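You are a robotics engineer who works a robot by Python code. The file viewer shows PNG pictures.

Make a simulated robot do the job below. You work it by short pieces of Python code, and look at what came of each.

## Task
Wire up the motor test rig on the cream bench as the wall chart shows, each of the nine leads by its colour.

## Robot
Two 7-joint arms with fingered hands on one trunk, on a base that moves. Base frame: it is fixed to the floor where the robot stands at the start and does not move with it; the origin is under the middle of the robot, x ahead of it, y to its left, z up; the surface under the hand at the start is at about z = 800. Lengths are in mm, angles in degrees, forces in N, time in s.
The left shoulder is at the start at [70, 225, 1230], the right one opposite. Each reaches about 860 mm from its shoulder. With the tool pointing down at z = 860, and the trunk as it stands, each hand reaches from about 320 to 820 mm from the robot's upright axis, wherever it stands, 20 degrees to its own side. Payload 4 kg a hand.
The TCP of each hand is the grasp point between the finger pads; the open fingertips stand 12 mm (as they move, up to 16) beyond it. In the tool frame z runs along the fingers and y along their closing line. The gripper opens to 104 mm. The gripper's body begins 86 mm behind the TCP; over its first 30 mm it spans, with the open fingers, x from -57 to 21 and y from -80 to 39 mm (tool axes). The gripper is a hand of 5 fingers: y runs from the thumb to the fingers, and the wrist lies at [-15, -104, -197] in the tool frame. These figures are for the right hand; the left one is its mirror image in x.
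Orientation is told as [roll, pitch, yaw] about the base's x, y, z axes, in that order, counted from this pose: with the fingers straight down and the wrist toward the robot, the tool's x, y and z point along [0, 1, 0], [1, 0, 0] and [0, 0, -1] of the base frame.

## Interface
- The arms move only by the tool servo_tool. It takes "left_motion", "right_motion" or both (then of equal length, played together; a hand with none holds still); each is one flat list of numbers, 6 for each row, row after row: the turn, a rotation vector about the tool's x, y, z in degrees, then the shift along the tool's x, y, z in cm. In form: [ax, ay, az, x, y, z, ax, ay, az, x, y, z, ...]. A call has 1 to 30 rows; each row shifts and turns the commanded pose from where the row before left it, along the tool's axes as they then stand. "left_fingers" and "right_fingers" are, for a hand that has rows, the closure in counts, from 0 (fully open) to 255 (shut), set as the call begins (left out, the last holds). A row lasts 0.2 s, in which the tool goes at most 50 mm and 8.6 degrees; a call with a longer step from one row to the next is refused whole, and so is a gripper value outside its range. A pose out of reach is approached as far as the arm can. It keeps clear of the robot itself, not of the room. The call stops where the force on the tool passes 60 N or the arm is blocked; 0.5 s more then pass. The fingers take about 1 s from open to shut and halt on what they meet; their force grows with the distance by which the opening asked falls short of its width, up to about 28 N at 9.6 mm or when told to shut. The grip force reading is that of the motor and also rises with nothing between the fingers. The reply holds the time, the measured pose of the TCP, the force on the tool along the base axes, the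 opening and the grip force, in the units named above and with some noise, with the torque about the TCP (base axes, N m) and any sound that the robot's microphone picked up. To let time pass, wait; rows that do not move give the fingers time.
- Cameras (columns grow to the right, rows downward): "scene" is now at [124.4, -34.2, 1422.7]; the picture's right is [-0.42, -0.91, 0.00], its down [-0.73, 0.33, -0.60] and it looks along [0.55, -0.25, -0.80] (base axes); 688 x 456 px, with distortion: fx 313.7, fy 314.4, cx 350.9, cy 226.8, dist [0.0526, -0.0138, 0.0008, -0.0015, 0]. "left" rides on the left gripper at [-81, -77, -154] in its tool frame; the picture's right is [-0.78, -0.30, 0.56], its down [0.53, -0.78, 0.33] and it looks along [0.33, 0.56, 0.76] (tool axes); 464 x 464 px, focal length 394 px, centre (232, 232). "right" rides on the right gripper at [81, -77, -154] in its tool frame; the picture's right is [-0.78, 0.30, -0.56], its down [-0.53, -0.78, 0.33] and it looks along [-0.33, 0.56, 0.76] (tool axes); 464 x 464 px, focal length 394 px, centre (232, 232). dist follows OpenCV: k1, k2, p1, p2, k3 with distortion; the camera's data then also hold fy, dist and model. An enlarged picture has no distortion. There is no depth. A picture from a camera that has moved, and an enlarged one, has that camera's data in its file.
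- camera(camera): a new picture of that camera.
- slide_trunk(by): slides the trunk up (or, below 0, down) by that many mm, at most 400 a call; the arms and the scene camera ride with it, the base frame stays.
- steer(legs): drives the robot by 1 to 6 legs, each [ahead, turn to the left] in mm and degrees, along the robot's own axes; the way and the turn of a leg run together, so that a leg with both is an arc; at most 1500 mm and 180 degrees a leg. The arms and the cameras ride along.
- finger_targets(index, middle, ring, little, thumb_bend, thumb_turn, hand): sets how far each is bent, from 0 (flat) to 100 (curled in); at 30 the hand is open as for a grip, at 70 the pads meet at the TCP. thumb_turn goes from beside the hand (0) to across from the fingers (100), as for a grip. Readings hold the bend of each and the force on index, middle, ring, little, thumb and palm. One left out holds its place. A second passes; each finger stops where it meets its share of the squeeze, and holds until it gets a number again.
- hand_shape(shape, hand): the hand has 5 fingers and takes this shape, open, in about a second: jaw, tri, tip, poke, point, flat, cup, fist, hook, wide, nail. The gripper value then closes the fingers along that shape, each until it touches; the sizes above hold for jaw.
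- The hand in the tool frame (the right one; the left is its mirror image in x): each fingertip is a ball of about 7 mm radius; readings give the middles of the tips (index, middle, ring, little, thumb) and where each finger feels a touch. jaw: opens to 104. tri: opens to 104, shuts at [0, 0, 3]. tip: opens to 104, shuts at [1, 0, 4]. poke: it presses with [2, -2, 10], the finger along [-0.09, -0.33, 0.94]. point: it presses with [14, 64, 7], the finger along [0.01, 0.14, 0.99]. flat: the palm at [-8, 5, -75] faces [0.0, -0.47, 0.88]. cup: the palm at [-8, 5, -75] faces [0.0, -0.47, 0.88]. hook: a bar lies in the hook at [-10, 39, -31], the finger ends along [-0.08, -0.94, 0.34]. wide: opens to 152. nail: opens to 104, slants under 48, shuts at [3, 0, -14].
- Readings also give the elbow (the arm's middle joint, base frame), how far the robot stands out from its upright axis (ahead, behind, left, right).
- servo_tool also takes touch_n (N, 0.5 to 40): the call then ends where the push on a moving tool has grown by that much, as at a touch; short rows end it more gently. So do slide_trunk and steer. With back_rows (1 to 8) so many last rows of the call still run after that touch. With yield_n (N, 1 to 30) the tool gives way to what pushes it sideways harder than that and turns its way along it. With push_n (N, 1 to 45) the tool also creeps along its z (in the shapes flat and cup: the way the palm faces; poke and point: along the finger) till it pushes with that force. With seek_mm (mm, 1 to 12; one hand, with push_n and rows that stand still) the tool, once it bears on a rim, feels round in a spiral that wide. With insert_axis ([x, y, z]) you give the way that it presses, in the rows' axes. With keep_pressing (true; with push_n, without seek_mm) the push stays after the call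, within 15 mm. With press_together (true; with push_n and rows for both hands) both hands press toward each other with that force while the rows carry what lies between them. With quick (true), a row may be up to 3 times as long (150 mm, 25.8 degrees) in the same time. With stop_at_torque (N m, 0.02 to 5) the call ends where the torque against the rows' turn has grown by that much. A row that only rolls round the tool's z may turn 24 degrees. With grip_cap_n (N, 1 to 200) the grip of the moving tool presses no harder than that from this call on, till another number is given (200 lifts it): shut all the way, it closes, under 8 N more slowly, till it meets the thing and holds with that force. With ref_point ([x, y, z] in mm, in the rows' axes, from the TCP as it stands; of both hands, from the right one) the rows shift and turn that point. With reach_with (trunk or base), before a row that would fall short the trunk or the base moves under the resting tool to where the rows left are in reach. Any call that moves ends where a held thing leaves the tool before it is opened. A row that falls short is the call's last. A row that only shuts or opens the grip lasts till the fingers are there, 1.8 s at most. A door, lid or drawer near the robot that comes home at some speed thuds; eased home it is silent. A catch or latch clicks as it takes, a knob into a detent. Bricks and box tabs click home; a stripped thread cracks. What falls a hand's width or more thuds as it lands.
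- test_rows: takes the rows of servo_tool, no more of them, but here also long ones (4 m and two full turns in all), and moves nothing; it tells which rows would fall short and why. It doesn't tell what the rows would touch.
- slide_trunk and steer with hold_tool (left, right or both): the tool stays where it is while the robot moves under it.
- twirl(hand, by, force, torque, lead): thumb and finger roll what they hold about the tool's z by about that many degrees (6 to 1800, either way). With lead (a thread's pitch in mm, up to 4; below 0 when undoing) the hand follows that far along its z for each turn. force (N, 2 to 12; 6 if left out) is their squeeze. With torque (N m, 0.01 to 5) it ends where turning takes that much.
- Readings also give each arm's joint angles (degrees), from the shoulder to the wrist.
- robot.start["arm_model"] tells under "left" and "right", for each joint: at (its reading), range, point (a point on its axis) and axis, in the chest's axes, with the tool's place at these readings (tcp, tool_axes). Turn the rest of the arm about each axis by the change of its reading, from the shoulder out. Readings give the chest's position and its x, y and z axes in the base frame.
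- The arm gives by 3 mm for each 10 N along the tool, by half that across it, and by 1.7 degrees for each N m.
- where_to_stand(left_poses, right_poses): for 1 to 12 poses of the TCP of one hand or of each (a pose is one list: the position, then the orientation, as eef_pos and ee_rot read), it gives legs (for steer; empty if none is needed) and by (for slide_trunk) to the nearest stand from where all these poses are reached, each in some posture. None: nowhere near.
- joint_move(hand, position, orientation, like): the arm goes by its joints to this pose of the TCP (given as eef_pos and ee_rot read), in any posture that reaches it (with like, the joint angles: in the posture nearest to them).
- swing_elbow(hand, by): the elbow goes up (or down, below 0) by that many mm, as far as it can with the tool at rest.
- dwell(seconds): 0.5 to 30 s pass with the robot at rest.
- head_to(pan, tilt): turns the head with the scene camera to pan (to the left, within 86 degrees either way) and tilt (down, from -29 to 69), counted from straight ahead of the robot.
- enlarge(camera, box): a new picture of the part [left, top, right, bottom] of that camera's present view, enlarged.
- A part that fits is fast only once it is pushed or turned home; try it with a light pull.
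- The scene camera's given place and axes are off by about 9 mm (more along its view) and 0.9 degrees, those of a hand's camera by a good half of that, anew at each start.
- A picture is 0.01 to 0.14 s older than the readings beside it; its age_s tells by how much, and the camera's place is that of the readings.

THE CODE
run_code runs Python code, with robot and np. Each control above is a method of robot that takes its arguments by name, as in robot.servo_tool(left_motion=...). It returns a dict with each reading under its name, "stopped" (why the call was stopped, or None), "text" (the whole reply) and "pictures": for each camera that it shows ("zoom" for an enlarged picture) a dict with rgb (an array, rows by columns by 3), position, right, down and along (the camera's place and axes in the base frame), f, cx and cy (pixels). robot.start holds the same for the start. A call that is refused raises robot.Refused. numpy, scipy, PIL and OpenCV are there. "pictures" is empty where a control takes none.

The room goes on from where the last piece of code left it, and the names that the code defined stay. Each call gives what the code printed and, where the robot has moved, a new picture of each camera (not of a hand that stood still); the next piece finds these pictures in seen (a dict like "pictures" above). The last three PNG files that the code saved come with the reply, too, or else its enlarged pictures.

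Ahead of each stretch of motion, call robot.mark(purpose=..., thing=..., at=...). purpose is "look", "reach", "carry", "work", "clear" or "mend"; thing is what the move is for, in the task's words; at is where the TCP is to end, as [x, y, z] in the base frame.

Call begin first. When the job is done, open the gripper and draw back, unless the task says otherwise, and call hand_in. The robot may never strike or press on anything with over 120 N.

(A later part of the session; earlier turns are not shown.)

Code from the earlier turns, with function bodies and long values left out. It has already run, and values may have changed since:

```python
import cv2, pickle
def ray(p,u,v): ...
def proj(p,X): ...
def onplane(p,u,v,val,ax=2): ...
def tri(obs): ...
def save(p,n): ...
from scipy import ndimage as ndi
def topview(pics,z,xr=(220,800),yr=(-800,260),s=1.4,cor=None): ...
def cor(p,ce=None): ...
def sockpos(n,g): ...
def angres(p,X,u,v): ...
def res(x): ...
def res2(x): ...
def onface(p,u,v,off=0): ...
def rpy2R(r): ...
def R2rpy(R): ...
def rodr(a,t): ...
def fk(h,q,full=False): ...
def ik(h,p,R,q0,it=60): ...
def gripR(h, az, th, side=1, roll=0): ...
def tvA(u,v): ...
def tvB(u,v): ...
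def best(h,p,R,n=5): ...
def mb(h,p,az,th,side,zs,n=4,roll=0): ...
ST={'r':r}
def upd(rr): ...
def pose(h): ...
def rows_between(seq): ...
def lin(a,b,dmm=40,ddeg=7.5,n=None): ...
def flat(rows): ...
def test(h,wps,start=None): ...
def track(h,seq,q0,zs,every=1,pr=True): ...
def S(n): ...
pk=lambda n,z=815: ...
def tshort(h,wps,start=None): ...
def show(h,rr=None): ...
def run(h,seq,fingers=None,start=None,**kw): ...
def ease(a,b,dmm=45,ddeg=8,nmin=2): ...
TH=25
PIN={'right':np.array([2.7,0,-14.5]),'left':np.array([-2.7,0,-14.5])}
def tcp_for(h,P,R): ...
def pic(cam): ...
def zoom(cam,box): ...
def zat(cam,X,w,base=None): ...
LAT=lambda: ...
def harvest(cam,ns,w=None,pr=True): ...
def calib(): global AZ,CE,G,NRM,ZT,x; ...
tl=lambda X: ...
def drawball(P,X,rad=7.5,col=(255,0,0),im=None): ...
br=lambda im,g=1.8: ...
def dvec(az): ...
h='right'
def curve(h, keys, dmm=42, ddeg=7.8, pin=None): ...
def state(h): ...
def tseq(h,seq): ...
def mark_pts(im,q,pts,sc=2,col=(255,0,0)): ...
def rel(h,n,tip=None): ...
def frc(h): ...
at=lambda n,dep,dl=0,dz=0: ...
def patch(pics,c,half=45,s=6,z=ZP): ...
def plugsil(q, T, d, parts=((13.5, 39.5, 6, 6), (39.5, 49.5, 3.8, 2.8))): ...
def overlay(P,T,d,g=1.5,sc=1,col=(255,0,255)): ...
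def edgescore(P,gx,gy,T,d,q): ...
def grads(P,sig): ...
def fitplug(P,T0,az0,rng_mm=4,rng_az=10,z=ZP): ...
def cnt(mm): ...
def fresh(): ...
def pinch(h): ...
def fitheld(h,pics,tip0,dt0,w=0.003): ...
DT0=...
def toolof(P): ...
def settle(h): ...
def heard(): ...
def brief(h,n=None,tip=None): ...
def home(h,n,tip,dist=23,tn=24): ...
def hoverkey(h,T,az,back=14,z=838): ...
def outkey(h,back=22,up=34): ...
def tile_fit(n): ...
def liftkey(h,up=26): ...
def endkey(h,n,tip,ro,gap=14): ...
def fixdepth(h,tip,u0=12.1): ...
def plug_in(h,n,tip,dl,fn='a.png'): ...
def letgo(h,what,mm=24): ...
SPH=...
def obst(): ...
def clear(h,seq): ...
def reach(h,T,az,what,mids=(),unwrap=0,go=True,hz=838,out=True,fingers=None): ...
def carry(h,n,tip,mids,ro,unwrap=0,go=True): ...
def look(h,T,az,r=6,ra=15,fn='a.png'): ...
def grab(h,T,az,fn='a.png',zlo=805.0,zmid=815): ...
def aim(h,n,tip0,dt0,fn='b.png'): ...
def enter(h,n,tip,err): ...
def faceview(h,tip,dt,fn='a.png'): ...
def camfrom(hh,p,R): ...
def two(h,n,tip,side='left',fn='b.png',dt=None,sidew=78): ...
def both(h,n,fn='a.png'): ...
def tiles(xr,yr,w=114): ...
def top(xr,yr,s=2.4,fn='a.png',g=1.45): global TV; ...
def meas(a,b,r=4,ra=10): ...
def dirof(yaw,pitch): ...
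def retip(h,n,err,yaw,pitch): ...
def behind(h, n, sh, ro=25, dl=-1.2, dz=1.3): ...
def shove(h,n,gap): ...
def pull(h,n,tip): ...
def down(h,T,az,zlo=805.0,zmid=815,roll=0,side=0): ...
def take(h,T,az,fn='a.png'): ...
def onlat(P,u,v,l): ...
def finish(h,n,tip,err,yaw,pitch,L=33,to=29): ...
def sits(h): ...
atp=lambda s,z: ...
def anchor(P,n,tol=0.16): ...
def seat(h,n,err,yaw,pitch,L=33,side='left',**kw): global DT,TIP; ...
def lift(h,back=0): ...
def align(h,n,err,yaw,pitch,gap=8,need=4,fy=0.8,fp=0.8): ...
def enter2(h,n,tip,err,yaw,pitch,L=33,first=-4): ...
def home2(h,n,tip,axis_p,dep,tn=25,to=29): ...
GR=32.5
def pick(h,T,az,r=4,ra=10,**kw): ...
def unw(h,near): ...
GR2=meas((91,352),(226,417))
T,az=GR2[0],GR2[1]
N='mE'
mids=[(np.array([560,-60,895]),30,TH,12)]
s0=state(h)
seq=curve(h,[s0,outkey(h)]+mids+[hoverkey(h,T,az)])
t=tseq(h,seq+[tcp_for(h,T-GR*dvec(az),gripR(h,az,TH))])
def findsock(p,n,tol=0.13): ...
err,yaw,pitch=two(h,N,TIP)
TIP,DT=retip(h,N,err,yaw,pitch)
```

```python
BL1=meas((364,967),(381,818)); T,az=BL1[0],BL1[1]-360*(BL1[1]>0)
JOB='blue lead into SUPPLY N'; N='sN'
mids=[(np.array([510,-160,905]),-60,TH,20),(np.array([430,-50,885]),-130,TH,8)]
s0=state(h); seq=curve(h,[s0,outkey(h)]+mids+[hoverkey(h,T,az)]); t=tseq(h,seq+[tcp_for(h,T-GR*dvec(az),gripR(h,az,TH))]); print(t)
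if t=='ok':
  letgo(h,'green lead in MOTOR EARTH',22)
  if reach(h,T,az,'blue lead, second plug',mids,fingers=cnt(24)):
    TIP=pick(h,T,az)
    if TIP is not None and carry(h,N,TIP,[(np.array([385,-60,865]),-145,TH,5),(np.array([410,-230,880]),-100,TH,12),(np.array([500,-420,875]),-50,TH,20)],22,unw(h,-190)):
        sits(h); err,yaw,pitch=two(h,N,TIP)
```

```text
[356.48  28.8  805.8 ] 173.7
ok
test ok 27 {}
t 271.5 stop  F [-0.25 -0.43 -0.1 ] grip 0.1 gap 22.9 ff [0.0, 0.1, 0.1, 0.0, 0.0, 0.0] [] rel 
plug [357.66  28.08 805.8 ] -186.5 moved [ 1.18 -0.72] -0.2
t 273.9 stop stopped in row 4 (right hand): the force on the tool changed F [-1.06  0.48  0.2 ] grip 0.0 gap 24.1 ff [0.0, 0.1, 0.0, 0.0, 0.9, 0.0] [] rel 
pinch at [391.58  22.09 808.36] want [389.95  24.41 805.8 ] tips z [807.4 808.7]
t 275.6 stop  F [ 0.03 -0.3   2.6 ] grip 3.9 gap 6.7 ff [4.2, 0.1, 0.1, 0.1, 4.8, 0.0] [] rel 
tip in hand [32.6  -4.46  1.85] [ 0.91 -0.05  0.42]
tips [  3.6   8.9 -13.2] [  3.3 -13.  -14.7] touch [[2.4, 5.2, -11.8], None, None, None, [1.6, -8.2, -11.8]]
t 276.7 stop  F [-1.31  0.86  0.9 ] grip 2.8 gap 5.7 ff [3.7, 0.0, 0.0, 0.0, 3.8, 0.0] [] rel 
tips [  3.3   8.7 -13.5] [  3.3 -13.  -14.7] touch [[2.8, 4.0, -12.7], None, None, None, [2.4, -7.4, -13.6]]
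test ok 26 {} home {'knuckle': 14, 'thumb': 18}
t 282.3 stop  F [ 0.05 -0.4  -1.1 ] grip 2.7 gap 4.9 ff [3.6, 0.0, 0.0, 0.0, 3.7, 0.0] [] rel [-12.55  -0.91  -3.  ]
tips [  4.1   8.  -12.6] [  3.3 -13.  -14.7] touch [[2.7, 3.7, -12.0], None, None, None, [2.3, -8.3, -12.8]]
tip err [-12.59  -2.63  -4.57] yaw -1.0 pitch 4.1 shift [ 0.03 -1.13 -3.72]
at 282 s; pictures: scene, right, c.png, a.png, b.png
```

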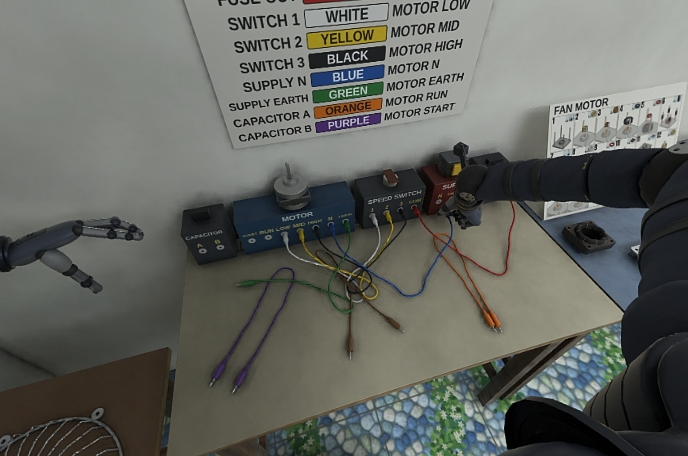

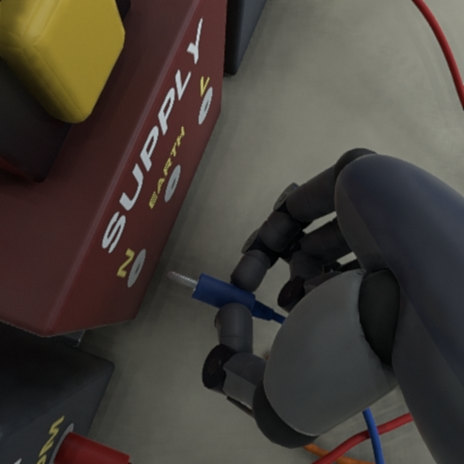

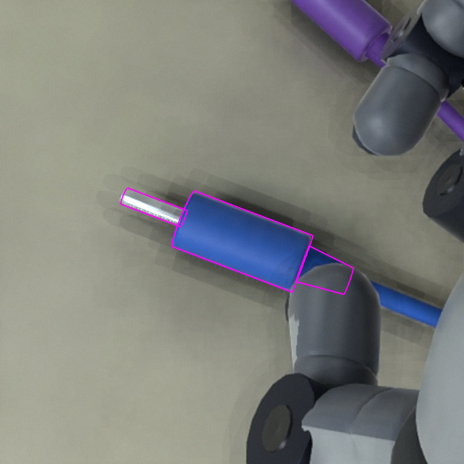

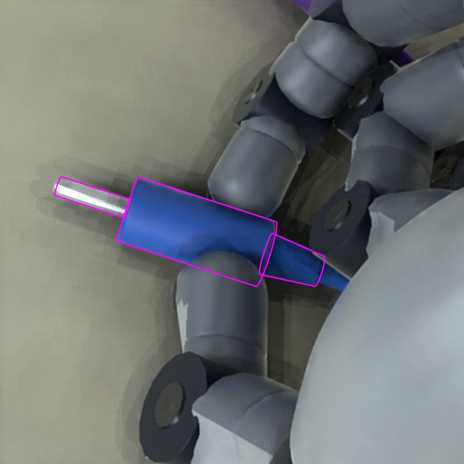

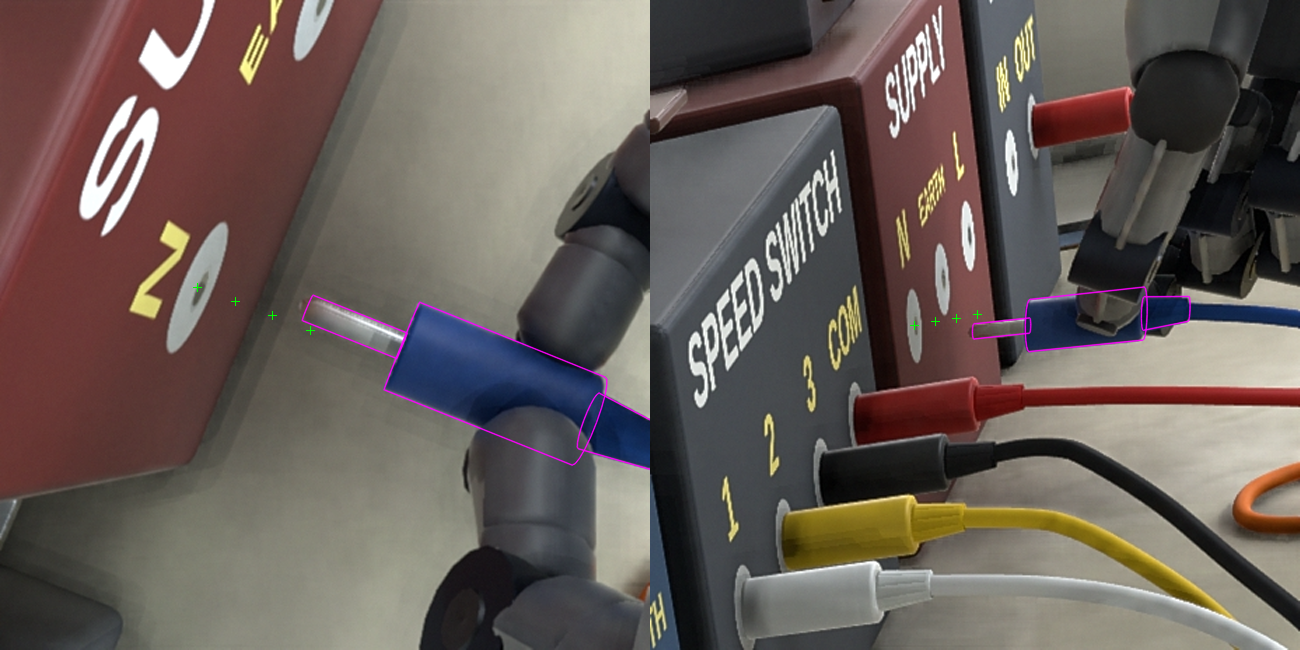

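```python
print(JOB,N,h,err,yaw,pitch)
ok=seat(h,N,err,yaw,pitch,L=33,fp=0.5)
print(ok)
```

```text
blue lead into SUPPLY N sN right [-12.59  -2.63  -4.57] -0.9779623181181608 4.09233331525899
k 1 left [-0.98  2.05] {'knuckle': 16, 'thumb': 17} ok
t 283.2 stop  F [-0.02  0.2   0.2 ] grip 3.2 gap 4.9 ff [3.4, 0.1, 0.0, 0.0, 3.5, 0.0] [] rel [-6.5   2.25  1.44]
tip err [-7.28  0.94  0.79] yaw 0.2 pitch 3.6 shift [-0.74 -1.94 -1.57]
t 286.0 stop stopped in row 9 (right hand): the force on the tool changed F [-2.84  0.18  0.3 ] grip 7.1 gap 4.6 ff [6.2, 0.0, 0.0, 0.1, 6.5, 0.1] [] rel [ 5.54 -0.21  0.19]
  depth 4.8
tips [  4.1   8.  -12.6] [  3.3 -13.  -14.7] touch [[1.7, 3.0, -10.5], None, None, None, [4.2, -7.5, -11.0]]
t 288.4 stop  F [-20.1    3.23  -0.2 ] grip 28.2 gap 2.9 ff [25.9, 0.0, 0.0, 0.0, 28.6, 0.0] ['heard: snap'] rel [22.53  0.43  2.34]
t 289.6 stop  F [ 5.25 -0.1  -1.7 ] grip 27.9 gap 2.3 ff [24.8, 0.0, 0.1, 0.1, 23.8, 0.0] [] rel [19.27  1.29  2.04]
SNAPPED
True
at 290 s; pictures: scene, right, b.png, a.png
```

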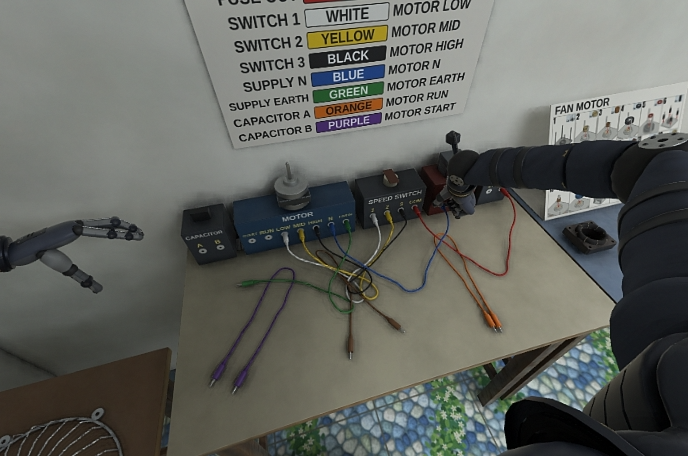

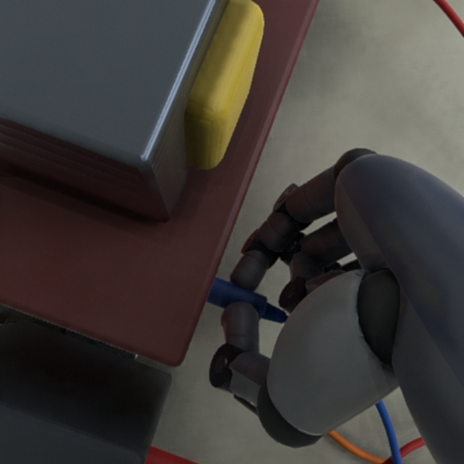

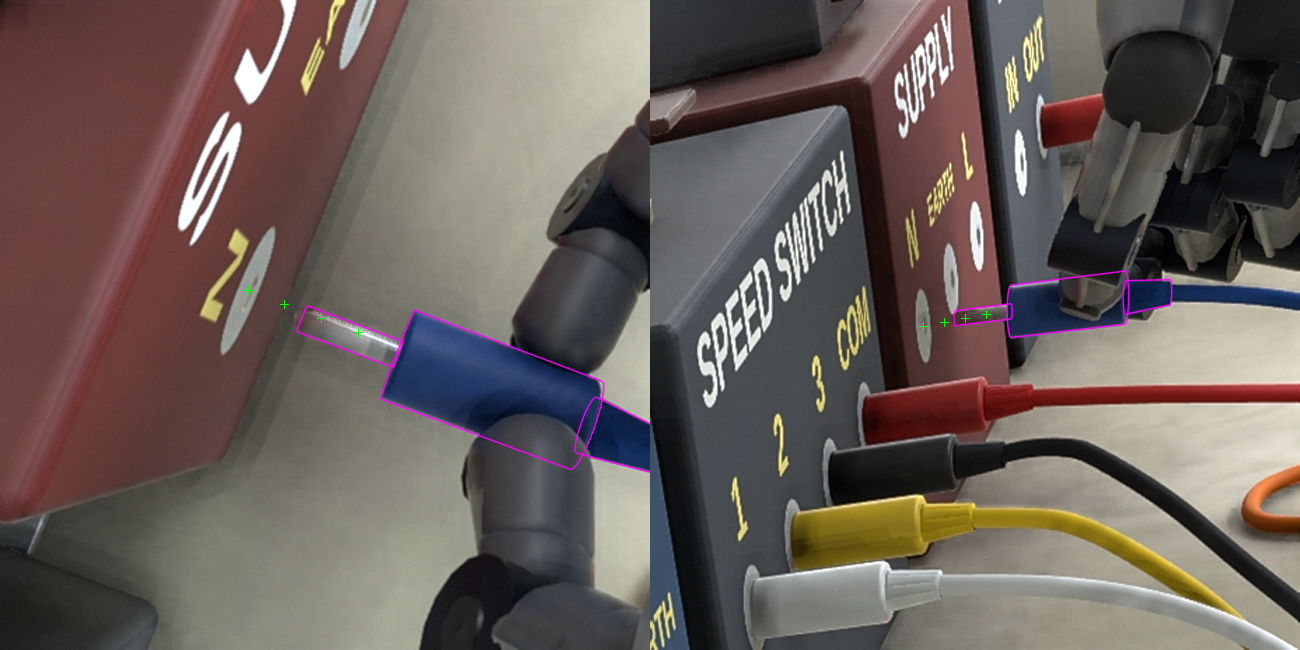

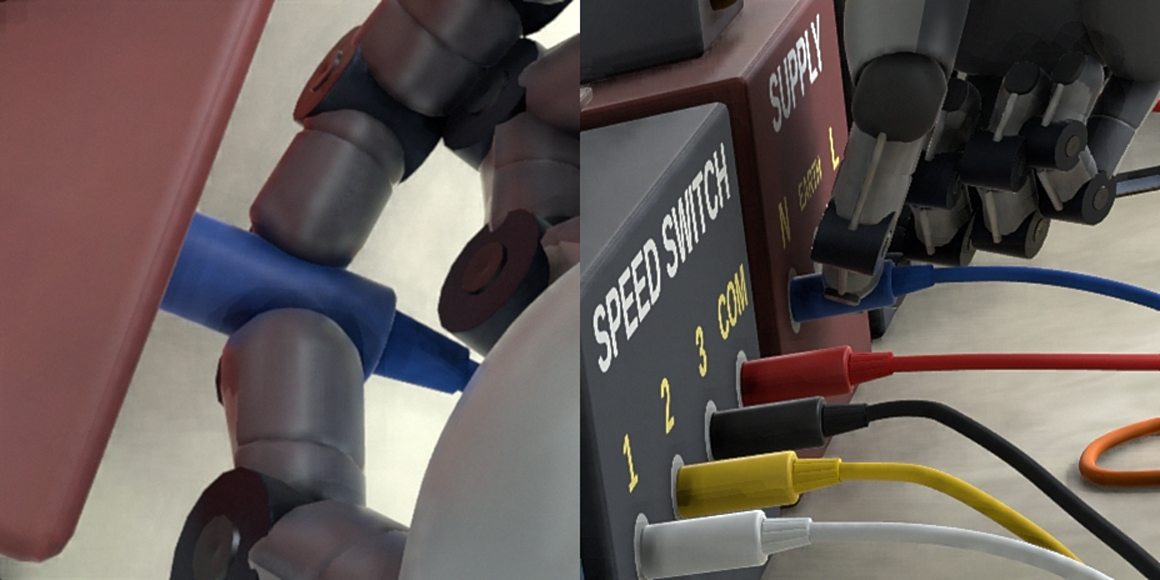

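```python
import inspect
for n in ['cA','cB','START','RUN','LOW','MID','HIGH','mN','mE','s1','s2','s3','COM','sN','sE','sL','IN','OUT']:
    try: print(n,np.round(S(n),1))
    except Exception as e: print(n,e)
img=top((250,720),(-520,220))
```

```text
cA [698.1 116.7 848. ]
cB [693.5  76.9 848. ]
START [685.1   3.4 848. ]
RUN [680.5 -36.4 848. ]
LOW [676.  -76.2 848. ]
MID [ 671.4 -115.9  848. ]
HIGH [ 666.8 -155.7  848. ]
mN [ 662.3 -195.4  848. ]
mE [ 657.7 -235.2  848. ]
s1 [ 649.3 -308.8  848. ]
s2 [ 644.7 -348.5  848. ]
s3 [ 640.2 -388.3  848. ]
COM [ 635.6 -428.   848. ]
sN [ 627.2 -501.6  848. ]
sE [ 622.6 -541.4  848. ]
sL [ 618.  -581.1  848. ]
IN [ 609.6 -654.7  848. ]
OUT [ 605.  -694.5  848. ]
at 290 s; pictures: a.png
```

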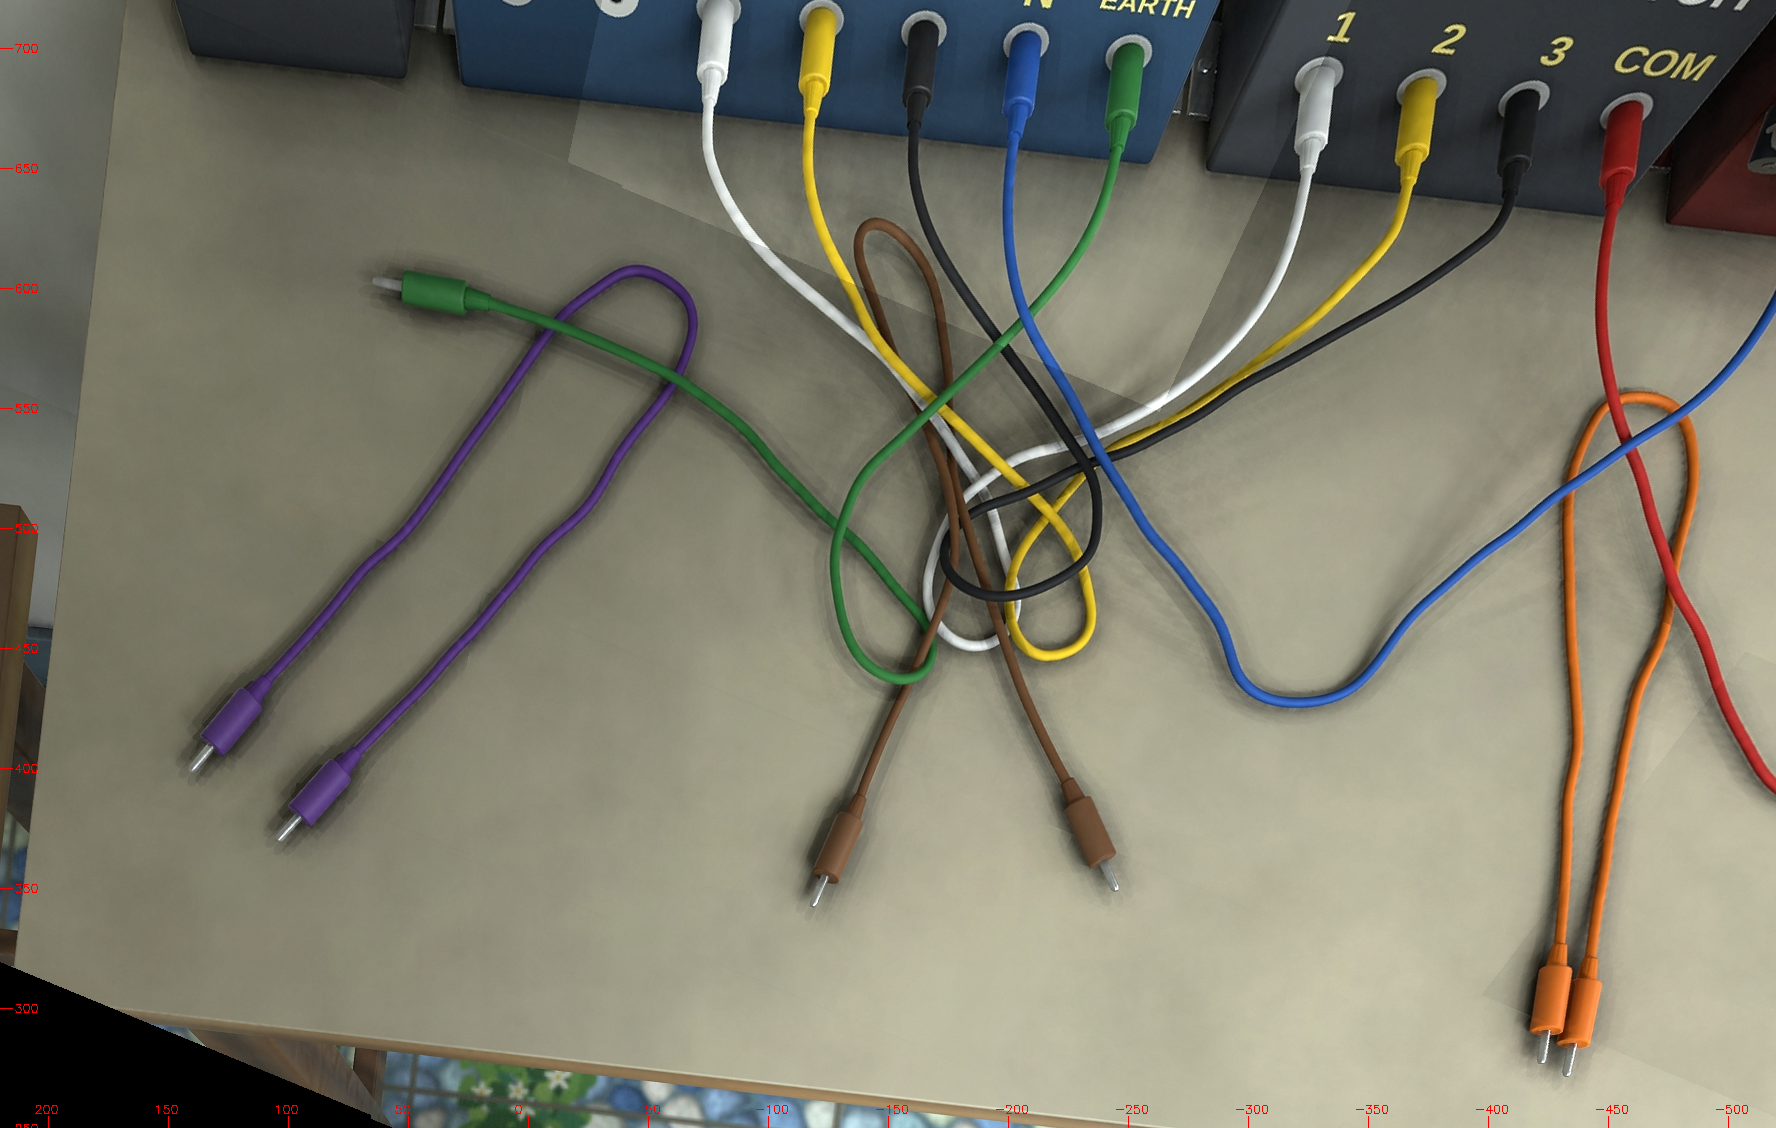

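```python
p=zat('scene',np.array([490,-190,810.]),75)
```

```text
at 290 s; pictures: 914_zoom.png
```

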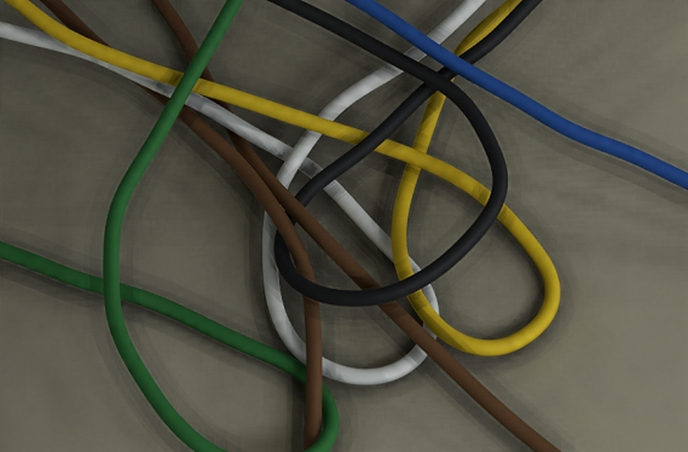

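```python
print(SPH); print(PIN,DT0,GR,TH)
p=zat('scene',np.array([460,-165,810.]),48)
```

```text
{'wrist': ([-15, -104, -197], 55), 'flange': ([-15, -62, -140], 48), 'camera': ([84, -81, -160], 28), 'knuckle': ([3, 48, -40], 11), 'backhand': ([-15, 25, -90], 26), 'thumb': ([3, -48, -65], 18), 'little': ([-45, 30, -60], 16)}
{'right': array([  3.2,  -1. , -14. ]), 'left': array([ -3.2,  -1. , -14. ])} {'right': array([0.91, 0.  , 0.42]), 'left': array([-0.91,  0.  ,  0.42])} 32.5 25
at 290 s; pictures: 916_zoom.png
```

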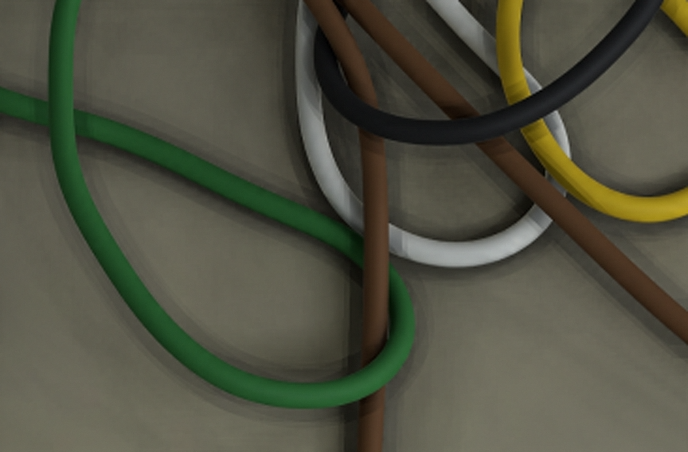

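```python
p,R=pose(h); C=p+R@np.array([84,-81,-160.])
A=zat('scene',C-[0,0,30],80); B=zat('left',C-[0,0,30],130)
ims=[]
for P in (A,B):
    im=br(P['rgb'],1.8); im=np.ascontiguousarray(np.array(im))
    ims.append(im)
H=min(i.shape[0] for i in ims)
save(ims[0],'a.png'); save(ims[1],'b.png')
print(np.round(ST['r']['right_fingertips'],1)); print(C)
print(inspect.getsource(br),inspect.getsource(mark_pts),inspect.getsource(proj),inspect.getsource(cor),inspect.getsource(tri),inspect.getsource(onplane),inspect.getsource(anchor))
```

```text
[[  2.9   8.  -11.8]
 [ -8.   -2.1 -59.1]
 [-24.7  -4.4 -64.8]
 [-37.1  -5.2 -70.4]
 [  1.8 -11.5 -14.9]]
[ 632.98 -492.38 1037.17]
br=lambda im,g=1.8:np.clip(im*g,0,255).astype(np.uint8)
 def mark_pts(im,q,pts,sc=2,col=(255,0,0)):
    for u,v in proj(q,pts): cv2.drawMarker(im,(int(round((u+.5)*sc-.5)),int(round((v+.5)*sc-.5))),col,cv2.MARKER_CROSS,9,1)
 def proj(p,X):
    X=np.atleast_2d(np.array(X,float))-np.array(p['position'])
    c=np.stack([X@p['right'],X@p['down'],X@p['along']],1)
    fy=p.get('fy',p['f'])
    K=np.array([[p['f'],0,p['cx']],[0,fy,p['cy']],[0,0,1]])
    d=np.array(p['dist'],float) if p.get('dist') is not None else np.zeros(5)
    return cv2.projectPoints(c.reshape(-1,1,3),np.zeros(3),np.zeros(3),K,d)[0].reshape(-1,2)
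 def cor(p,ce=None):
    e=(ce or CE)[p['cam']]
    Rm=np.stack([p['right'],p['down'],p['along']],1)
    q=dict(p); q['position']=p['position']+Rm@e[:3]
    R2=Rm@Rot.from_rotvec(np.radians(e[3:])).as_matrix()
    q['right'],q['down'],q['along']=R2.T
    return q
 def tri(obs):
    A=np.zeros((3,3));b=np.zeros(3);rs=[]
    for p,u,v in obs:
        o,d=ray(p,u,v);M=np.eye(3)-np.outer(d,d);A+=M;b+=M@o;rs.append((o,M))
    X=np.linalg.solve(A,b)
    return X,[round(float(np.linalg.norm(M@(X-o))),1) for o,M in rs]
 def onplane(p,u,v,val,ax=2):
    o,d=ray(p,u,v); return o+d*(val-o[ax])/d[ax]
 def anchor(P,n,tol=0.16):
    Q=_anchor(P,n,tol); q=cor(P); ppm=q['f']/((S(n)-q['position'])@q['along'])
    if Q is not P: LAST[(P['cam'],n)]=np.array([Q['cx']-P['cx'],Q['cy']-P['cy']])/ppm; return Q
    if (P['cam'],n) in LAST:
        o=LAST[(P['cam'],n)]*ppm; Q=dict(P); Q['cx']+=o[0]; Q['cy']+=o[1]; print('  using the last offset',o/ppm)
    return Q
at 290 s; pictures: a.png, b.png
```

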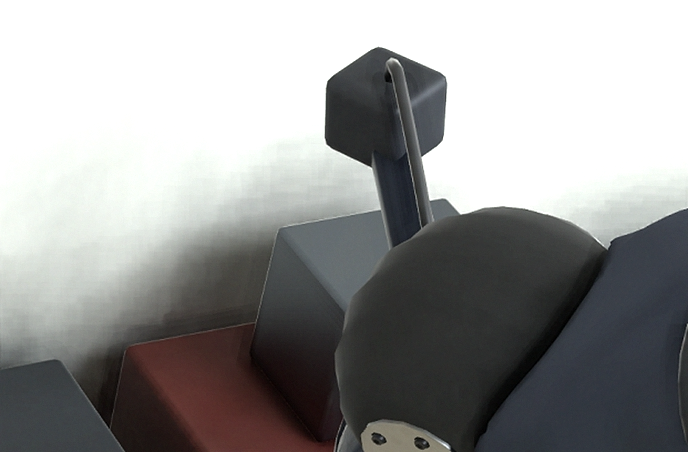

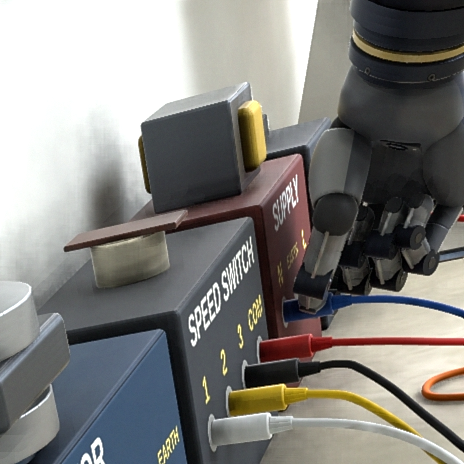

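```python
c=np.array([81,-77,-154.])-13*np.array([-0.33,0.56,0.76])
ax=np.array([[-0.78,0.30,-0.56],[-0.53,-0.78,0.33],[-0.33,0.56,0.76]])
pts=[p+R@(c+11.5*(np.array([i,j,k])@ax)) for i in(-1,1) for j in(-1,1) for k in(-1,1)]
im=np.ascontiguousarray(br(A['rgb'],1.5)); mark_pts(im,cor(A),pts,1,(255,0,0)); save(im,'b.png')
T,az,img=meas((814,904),(862,795)); save(img,'c.png')
if az>0: az-=360
mids=[(np.array([510,-430,905.]),-65,25,8),(np.array([425,-235,885.]),-160,25,0)]
reach(h,T,az,'brown lead',mids,go=False)
```

```text
[ 344.32 -119.11  805.8 ] 156.3
test ok 29 {}
at 290 s; pictures: scene, b.png, c.png
```

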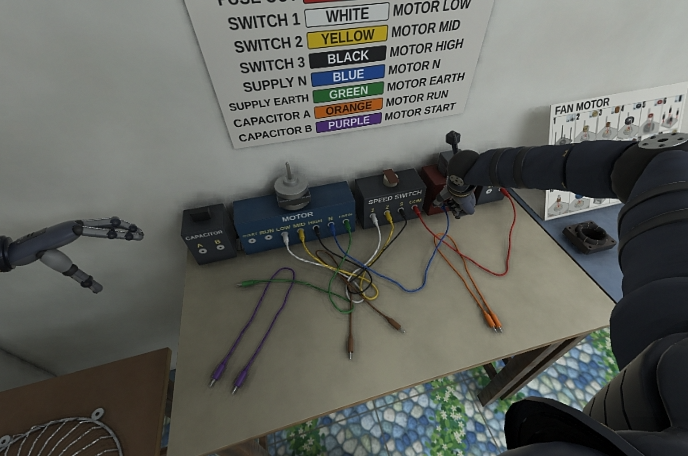

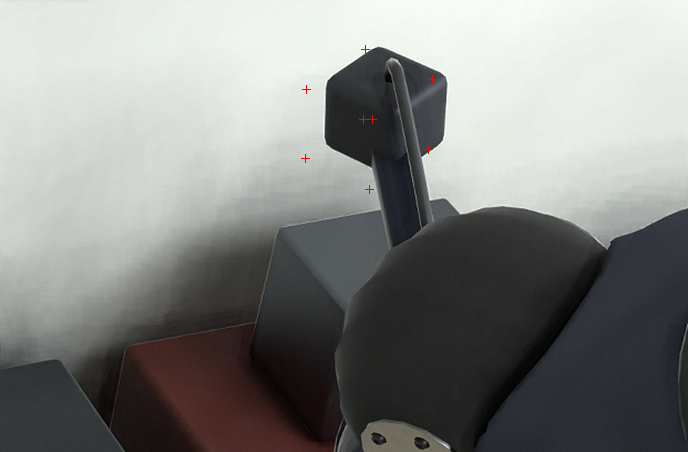

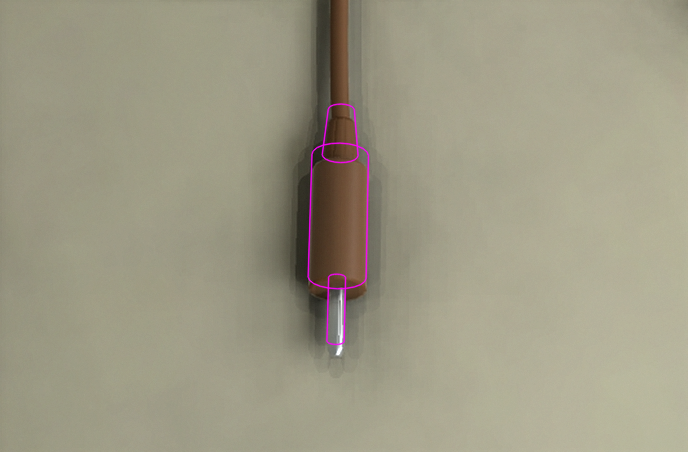

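```python
SPH['camera']=([85,-83,-163],22)
T=T+2.8*dvec(az)
letgo(h,'blue lead')
JOB='brown lead into FUSE IN'; N='IN'
ok=reach(h,T,az,'brown lead',mids)
if ok: T2,az2=look(h,T,az,4,10,'c.png')
```

```text
test ok 29 {}
t 298.8 stop  F [0.77 0.29 0.3 ] grip 0.1 gap 25.0 ff [0.0, 0.0, 0.0, 0.0, 0.1, 0.1] [] rel 
plug [ 340.96 -120.16  805.8 ] -203.9 moved [-0.8  -2.18] -0.1
at 299 s; pictures: scene, right, c.png
```

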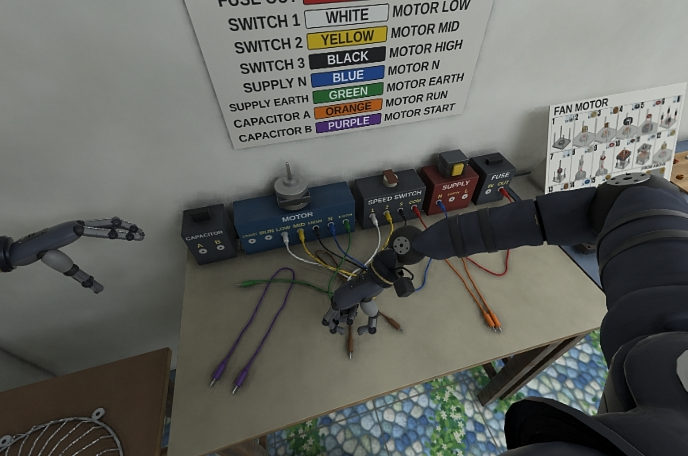

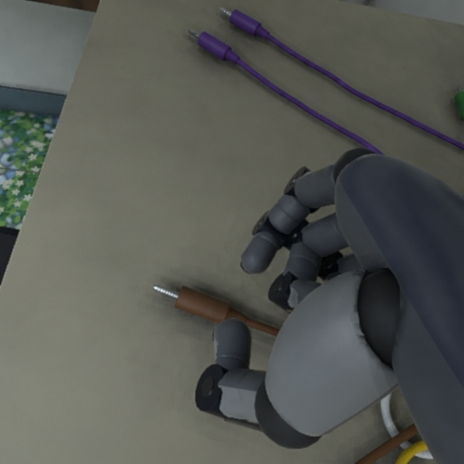

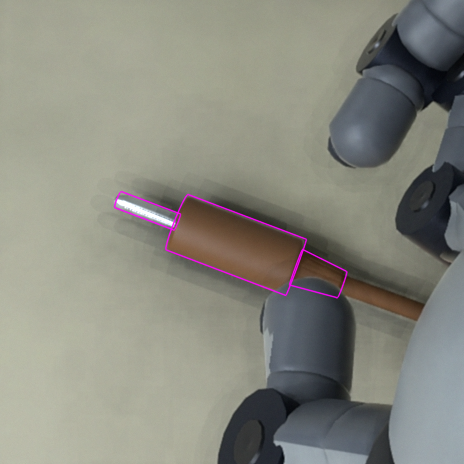

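```python
TIP=pick(h,T2,az2)
if TIP is not None:
    s0=list(state(h)); s0[1]+=unw(h,-204)
    keys=[s0,(np.array([340,-185,875.]),-175,25,0),(np.array([335,-300,895.]),-125,25,0),(np.array([385,-440,895.]),-88,25,0)]
    seq=curve(h,keys,dmm=36); t=tseq(h,seq); print(t,len(seq))
    if t=='ok':
        run(h,seq); brief(h); sits(h)
        top((250,720),(-720,120),s=1.9,fn='b.png')
```

```text
plug [ 340.96 -120.13  805.8 ] -203.9 moved [-0.01  0.03] -0.0
t 301.2 stop stopped in row 4 (right hand): the force on the tool changed F [ 0.02 -0.2   1.4 ] grip 0.1 gap 24.6 ff [0.1, 0.0, 0.0, 0.0, 1.1, 0.1] [] rel 
pinch at [ 372.15 -134.06  808.97] want [ 370.67 -133.28  805.8 ] tips z [809.  809.3]
t 303.5 stop  F [0.63 0.68 3.7 ] grip 5.0 gap 6.0 ff [7.4, 0.0, 0.0, 0.0, 6.0, 0.0] [] rel 
tip in hand [31.68 -4.71  1.42] [ 0.91 -0.05  0.42]
tips [  3.7   9.1 -12.6] [  3.  -12.2 -14.5] touch [[1.7, 6.1, -12.6], None, None, None, [2.3, -6.9, -13.7]]
t 304.6 stop  F [-0.07  0.6  -0.2 ] grip 2.8 gap 4.5 ff [3.9, 0.0, 0.2, 0.0, 4.0, 0.1] [] rel 
tips [  3.1   8.9 -13.1] [  2.1 -13.2 -14.8] touch [[3.1, 3.9, -12.2], None, None, None, [2.3, -6.6, -13.4]]
ok 17
t 308.5 stop  F [ 0.29  0.94 -0.3 ] grip 3.0 gap 4.9 ff [3.5, 0.0, 0.0, 0.0, 3.6, 0.0] [] rel 
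tips [  3.1   8.9 -13.1] [  4.  -12.7 -14.8] touch [[2.7, 4.5, -11.2], None, None, None, [1.3, -7.2, -14.1]]
at 308 s; pictures: scene, right, c.png, a.png, b.png
```

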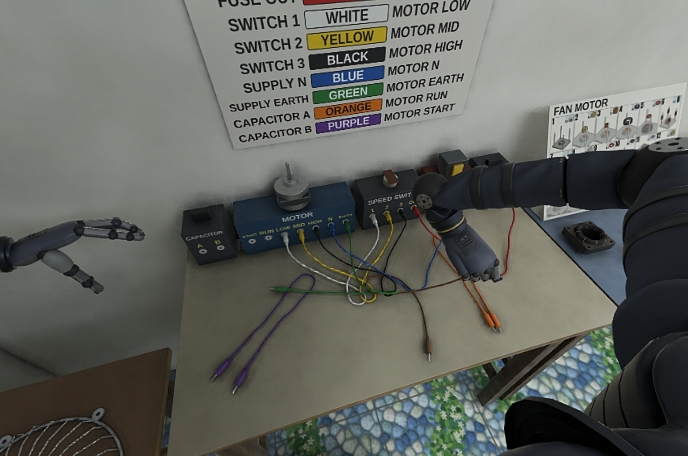

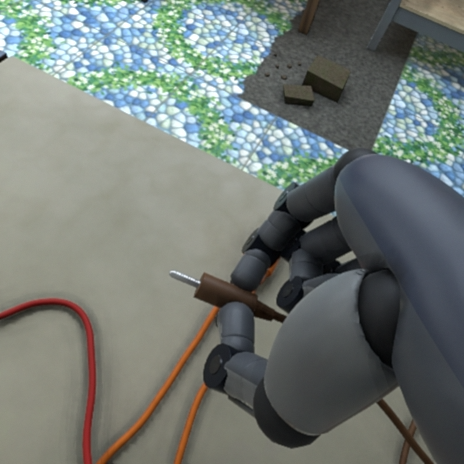

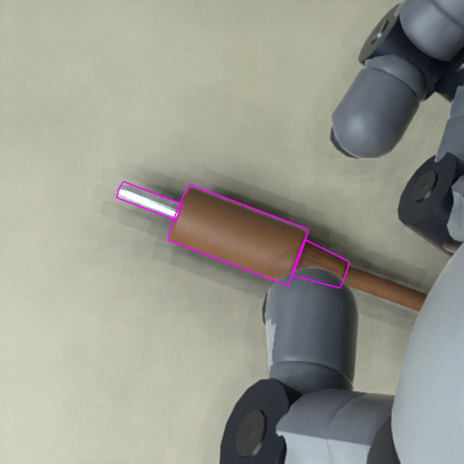

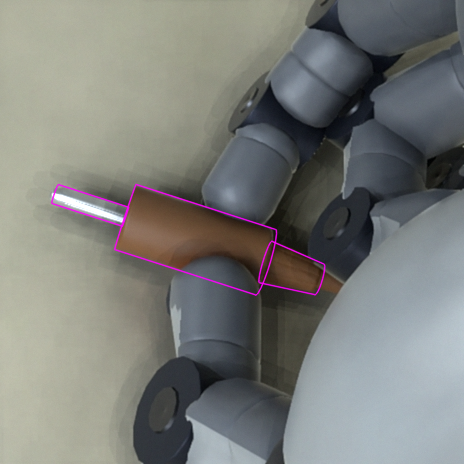

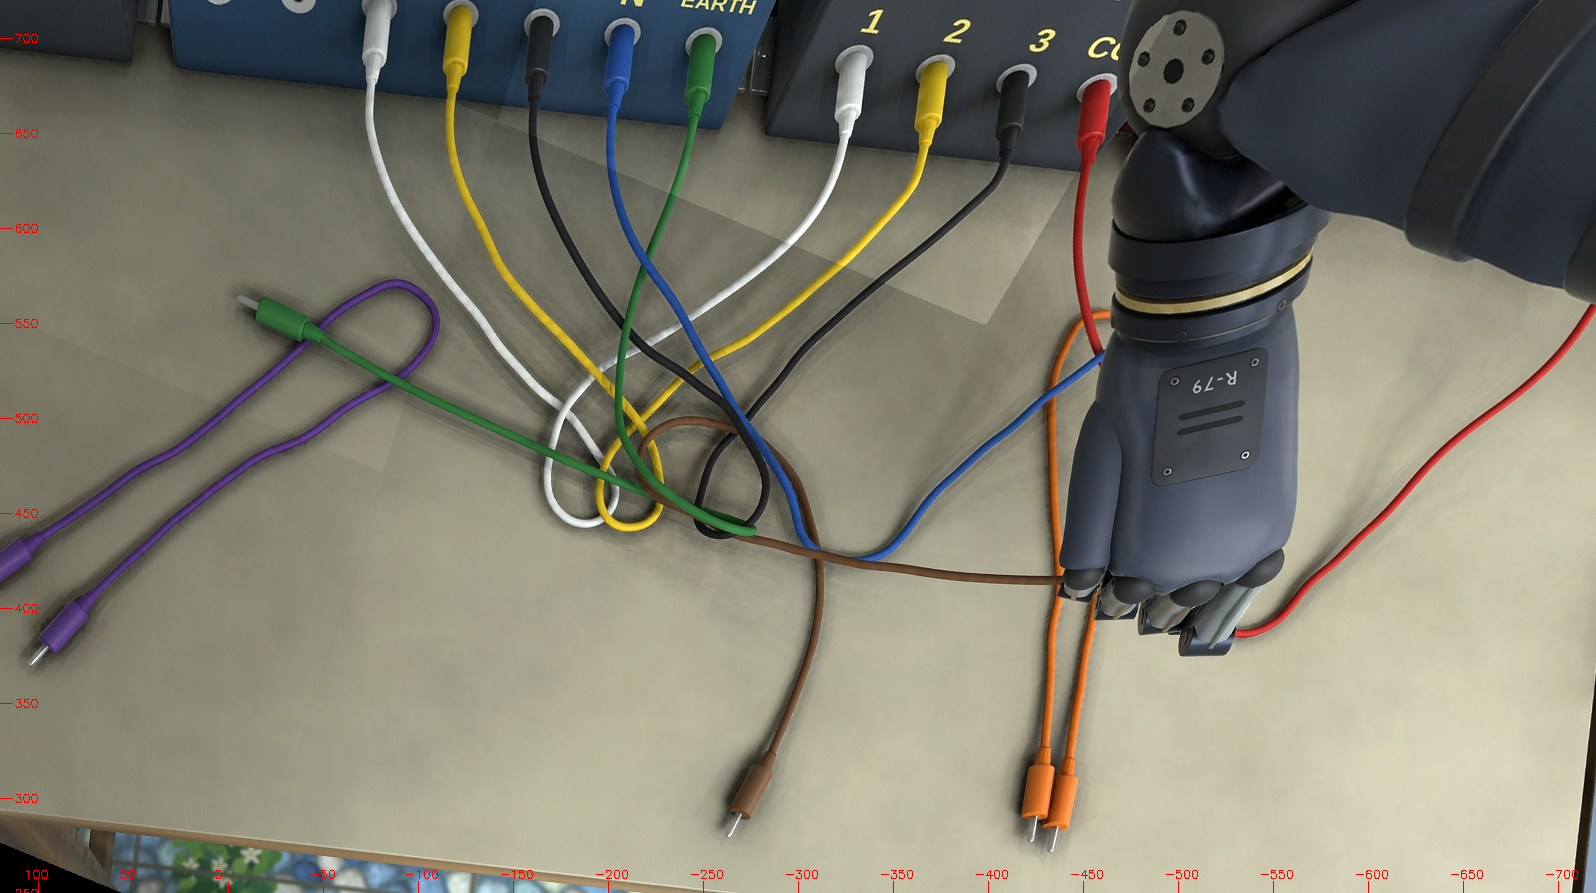

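```python
A=zat('scene',np.array([450,-250,820.]),70); save(cv2.resize(br(A['rgb'],1.5),None,fx=1.6,fy=1.6),'a.png')
B=zat('left',np.array([440,-260,820.]),150); save(cv2.resize(br(B['rgb'],1.5),None,fx=1.8,fy=1.8),'b.png')
save(cv2.resize(br(pic('left')['rgb'],1.5),None,fx=1.8,fy=1.8),'c.png')
```

```text
at 308 s; pictures: a.png, b.png, c.png
```

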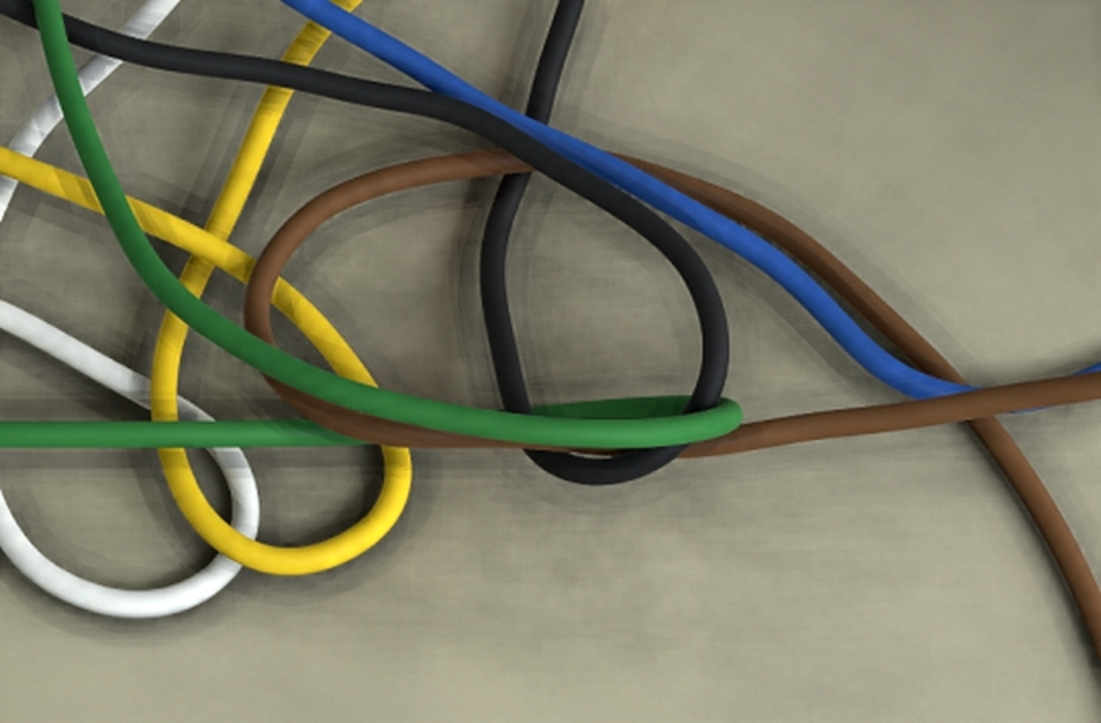

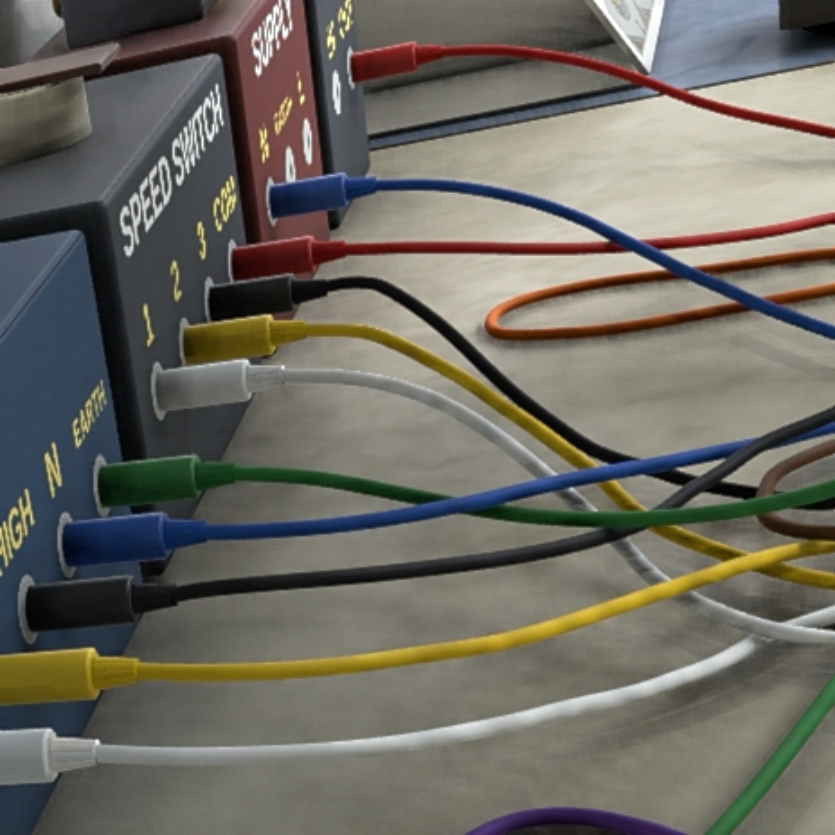

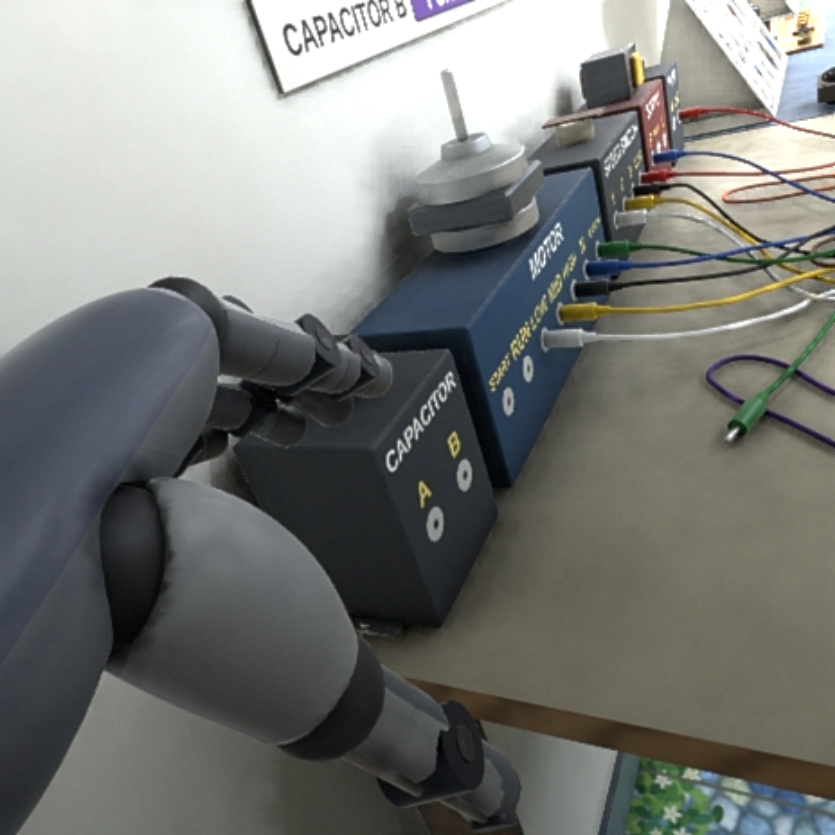

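```python
s0=list(state(h))
keys=[s0,(np.array([410,-495,862.]),-82,25,0),(np.array([455,-565,856.]),-68,25,0)]
seq=curve(h,keys,dmm=30); t=tseq(h,seq); print(t,len(seq),clear(h,seq))
if t=='ok':
    run(h,seq); brief(h); sits(h)
    top((250,720),(-720,120),s=1.9,fn='b.png')
```

```text
ok 8 {}
t 310.6 stop  F [0.88 1.11 0.1 ] grip 2.8 gap 4.9 ff [3.4, 0.1, 0.1, 0.0, 3.6, 0.1] [] rel 
tips [  3.5   9.1 -12.8] [  4.  -12.7 -14.8] touch [[2.7, 4.3, -10.4], None, None, None, [2.1, -7.6, -12.9]]
at 311 s; pictures: scene, right, b.png
```

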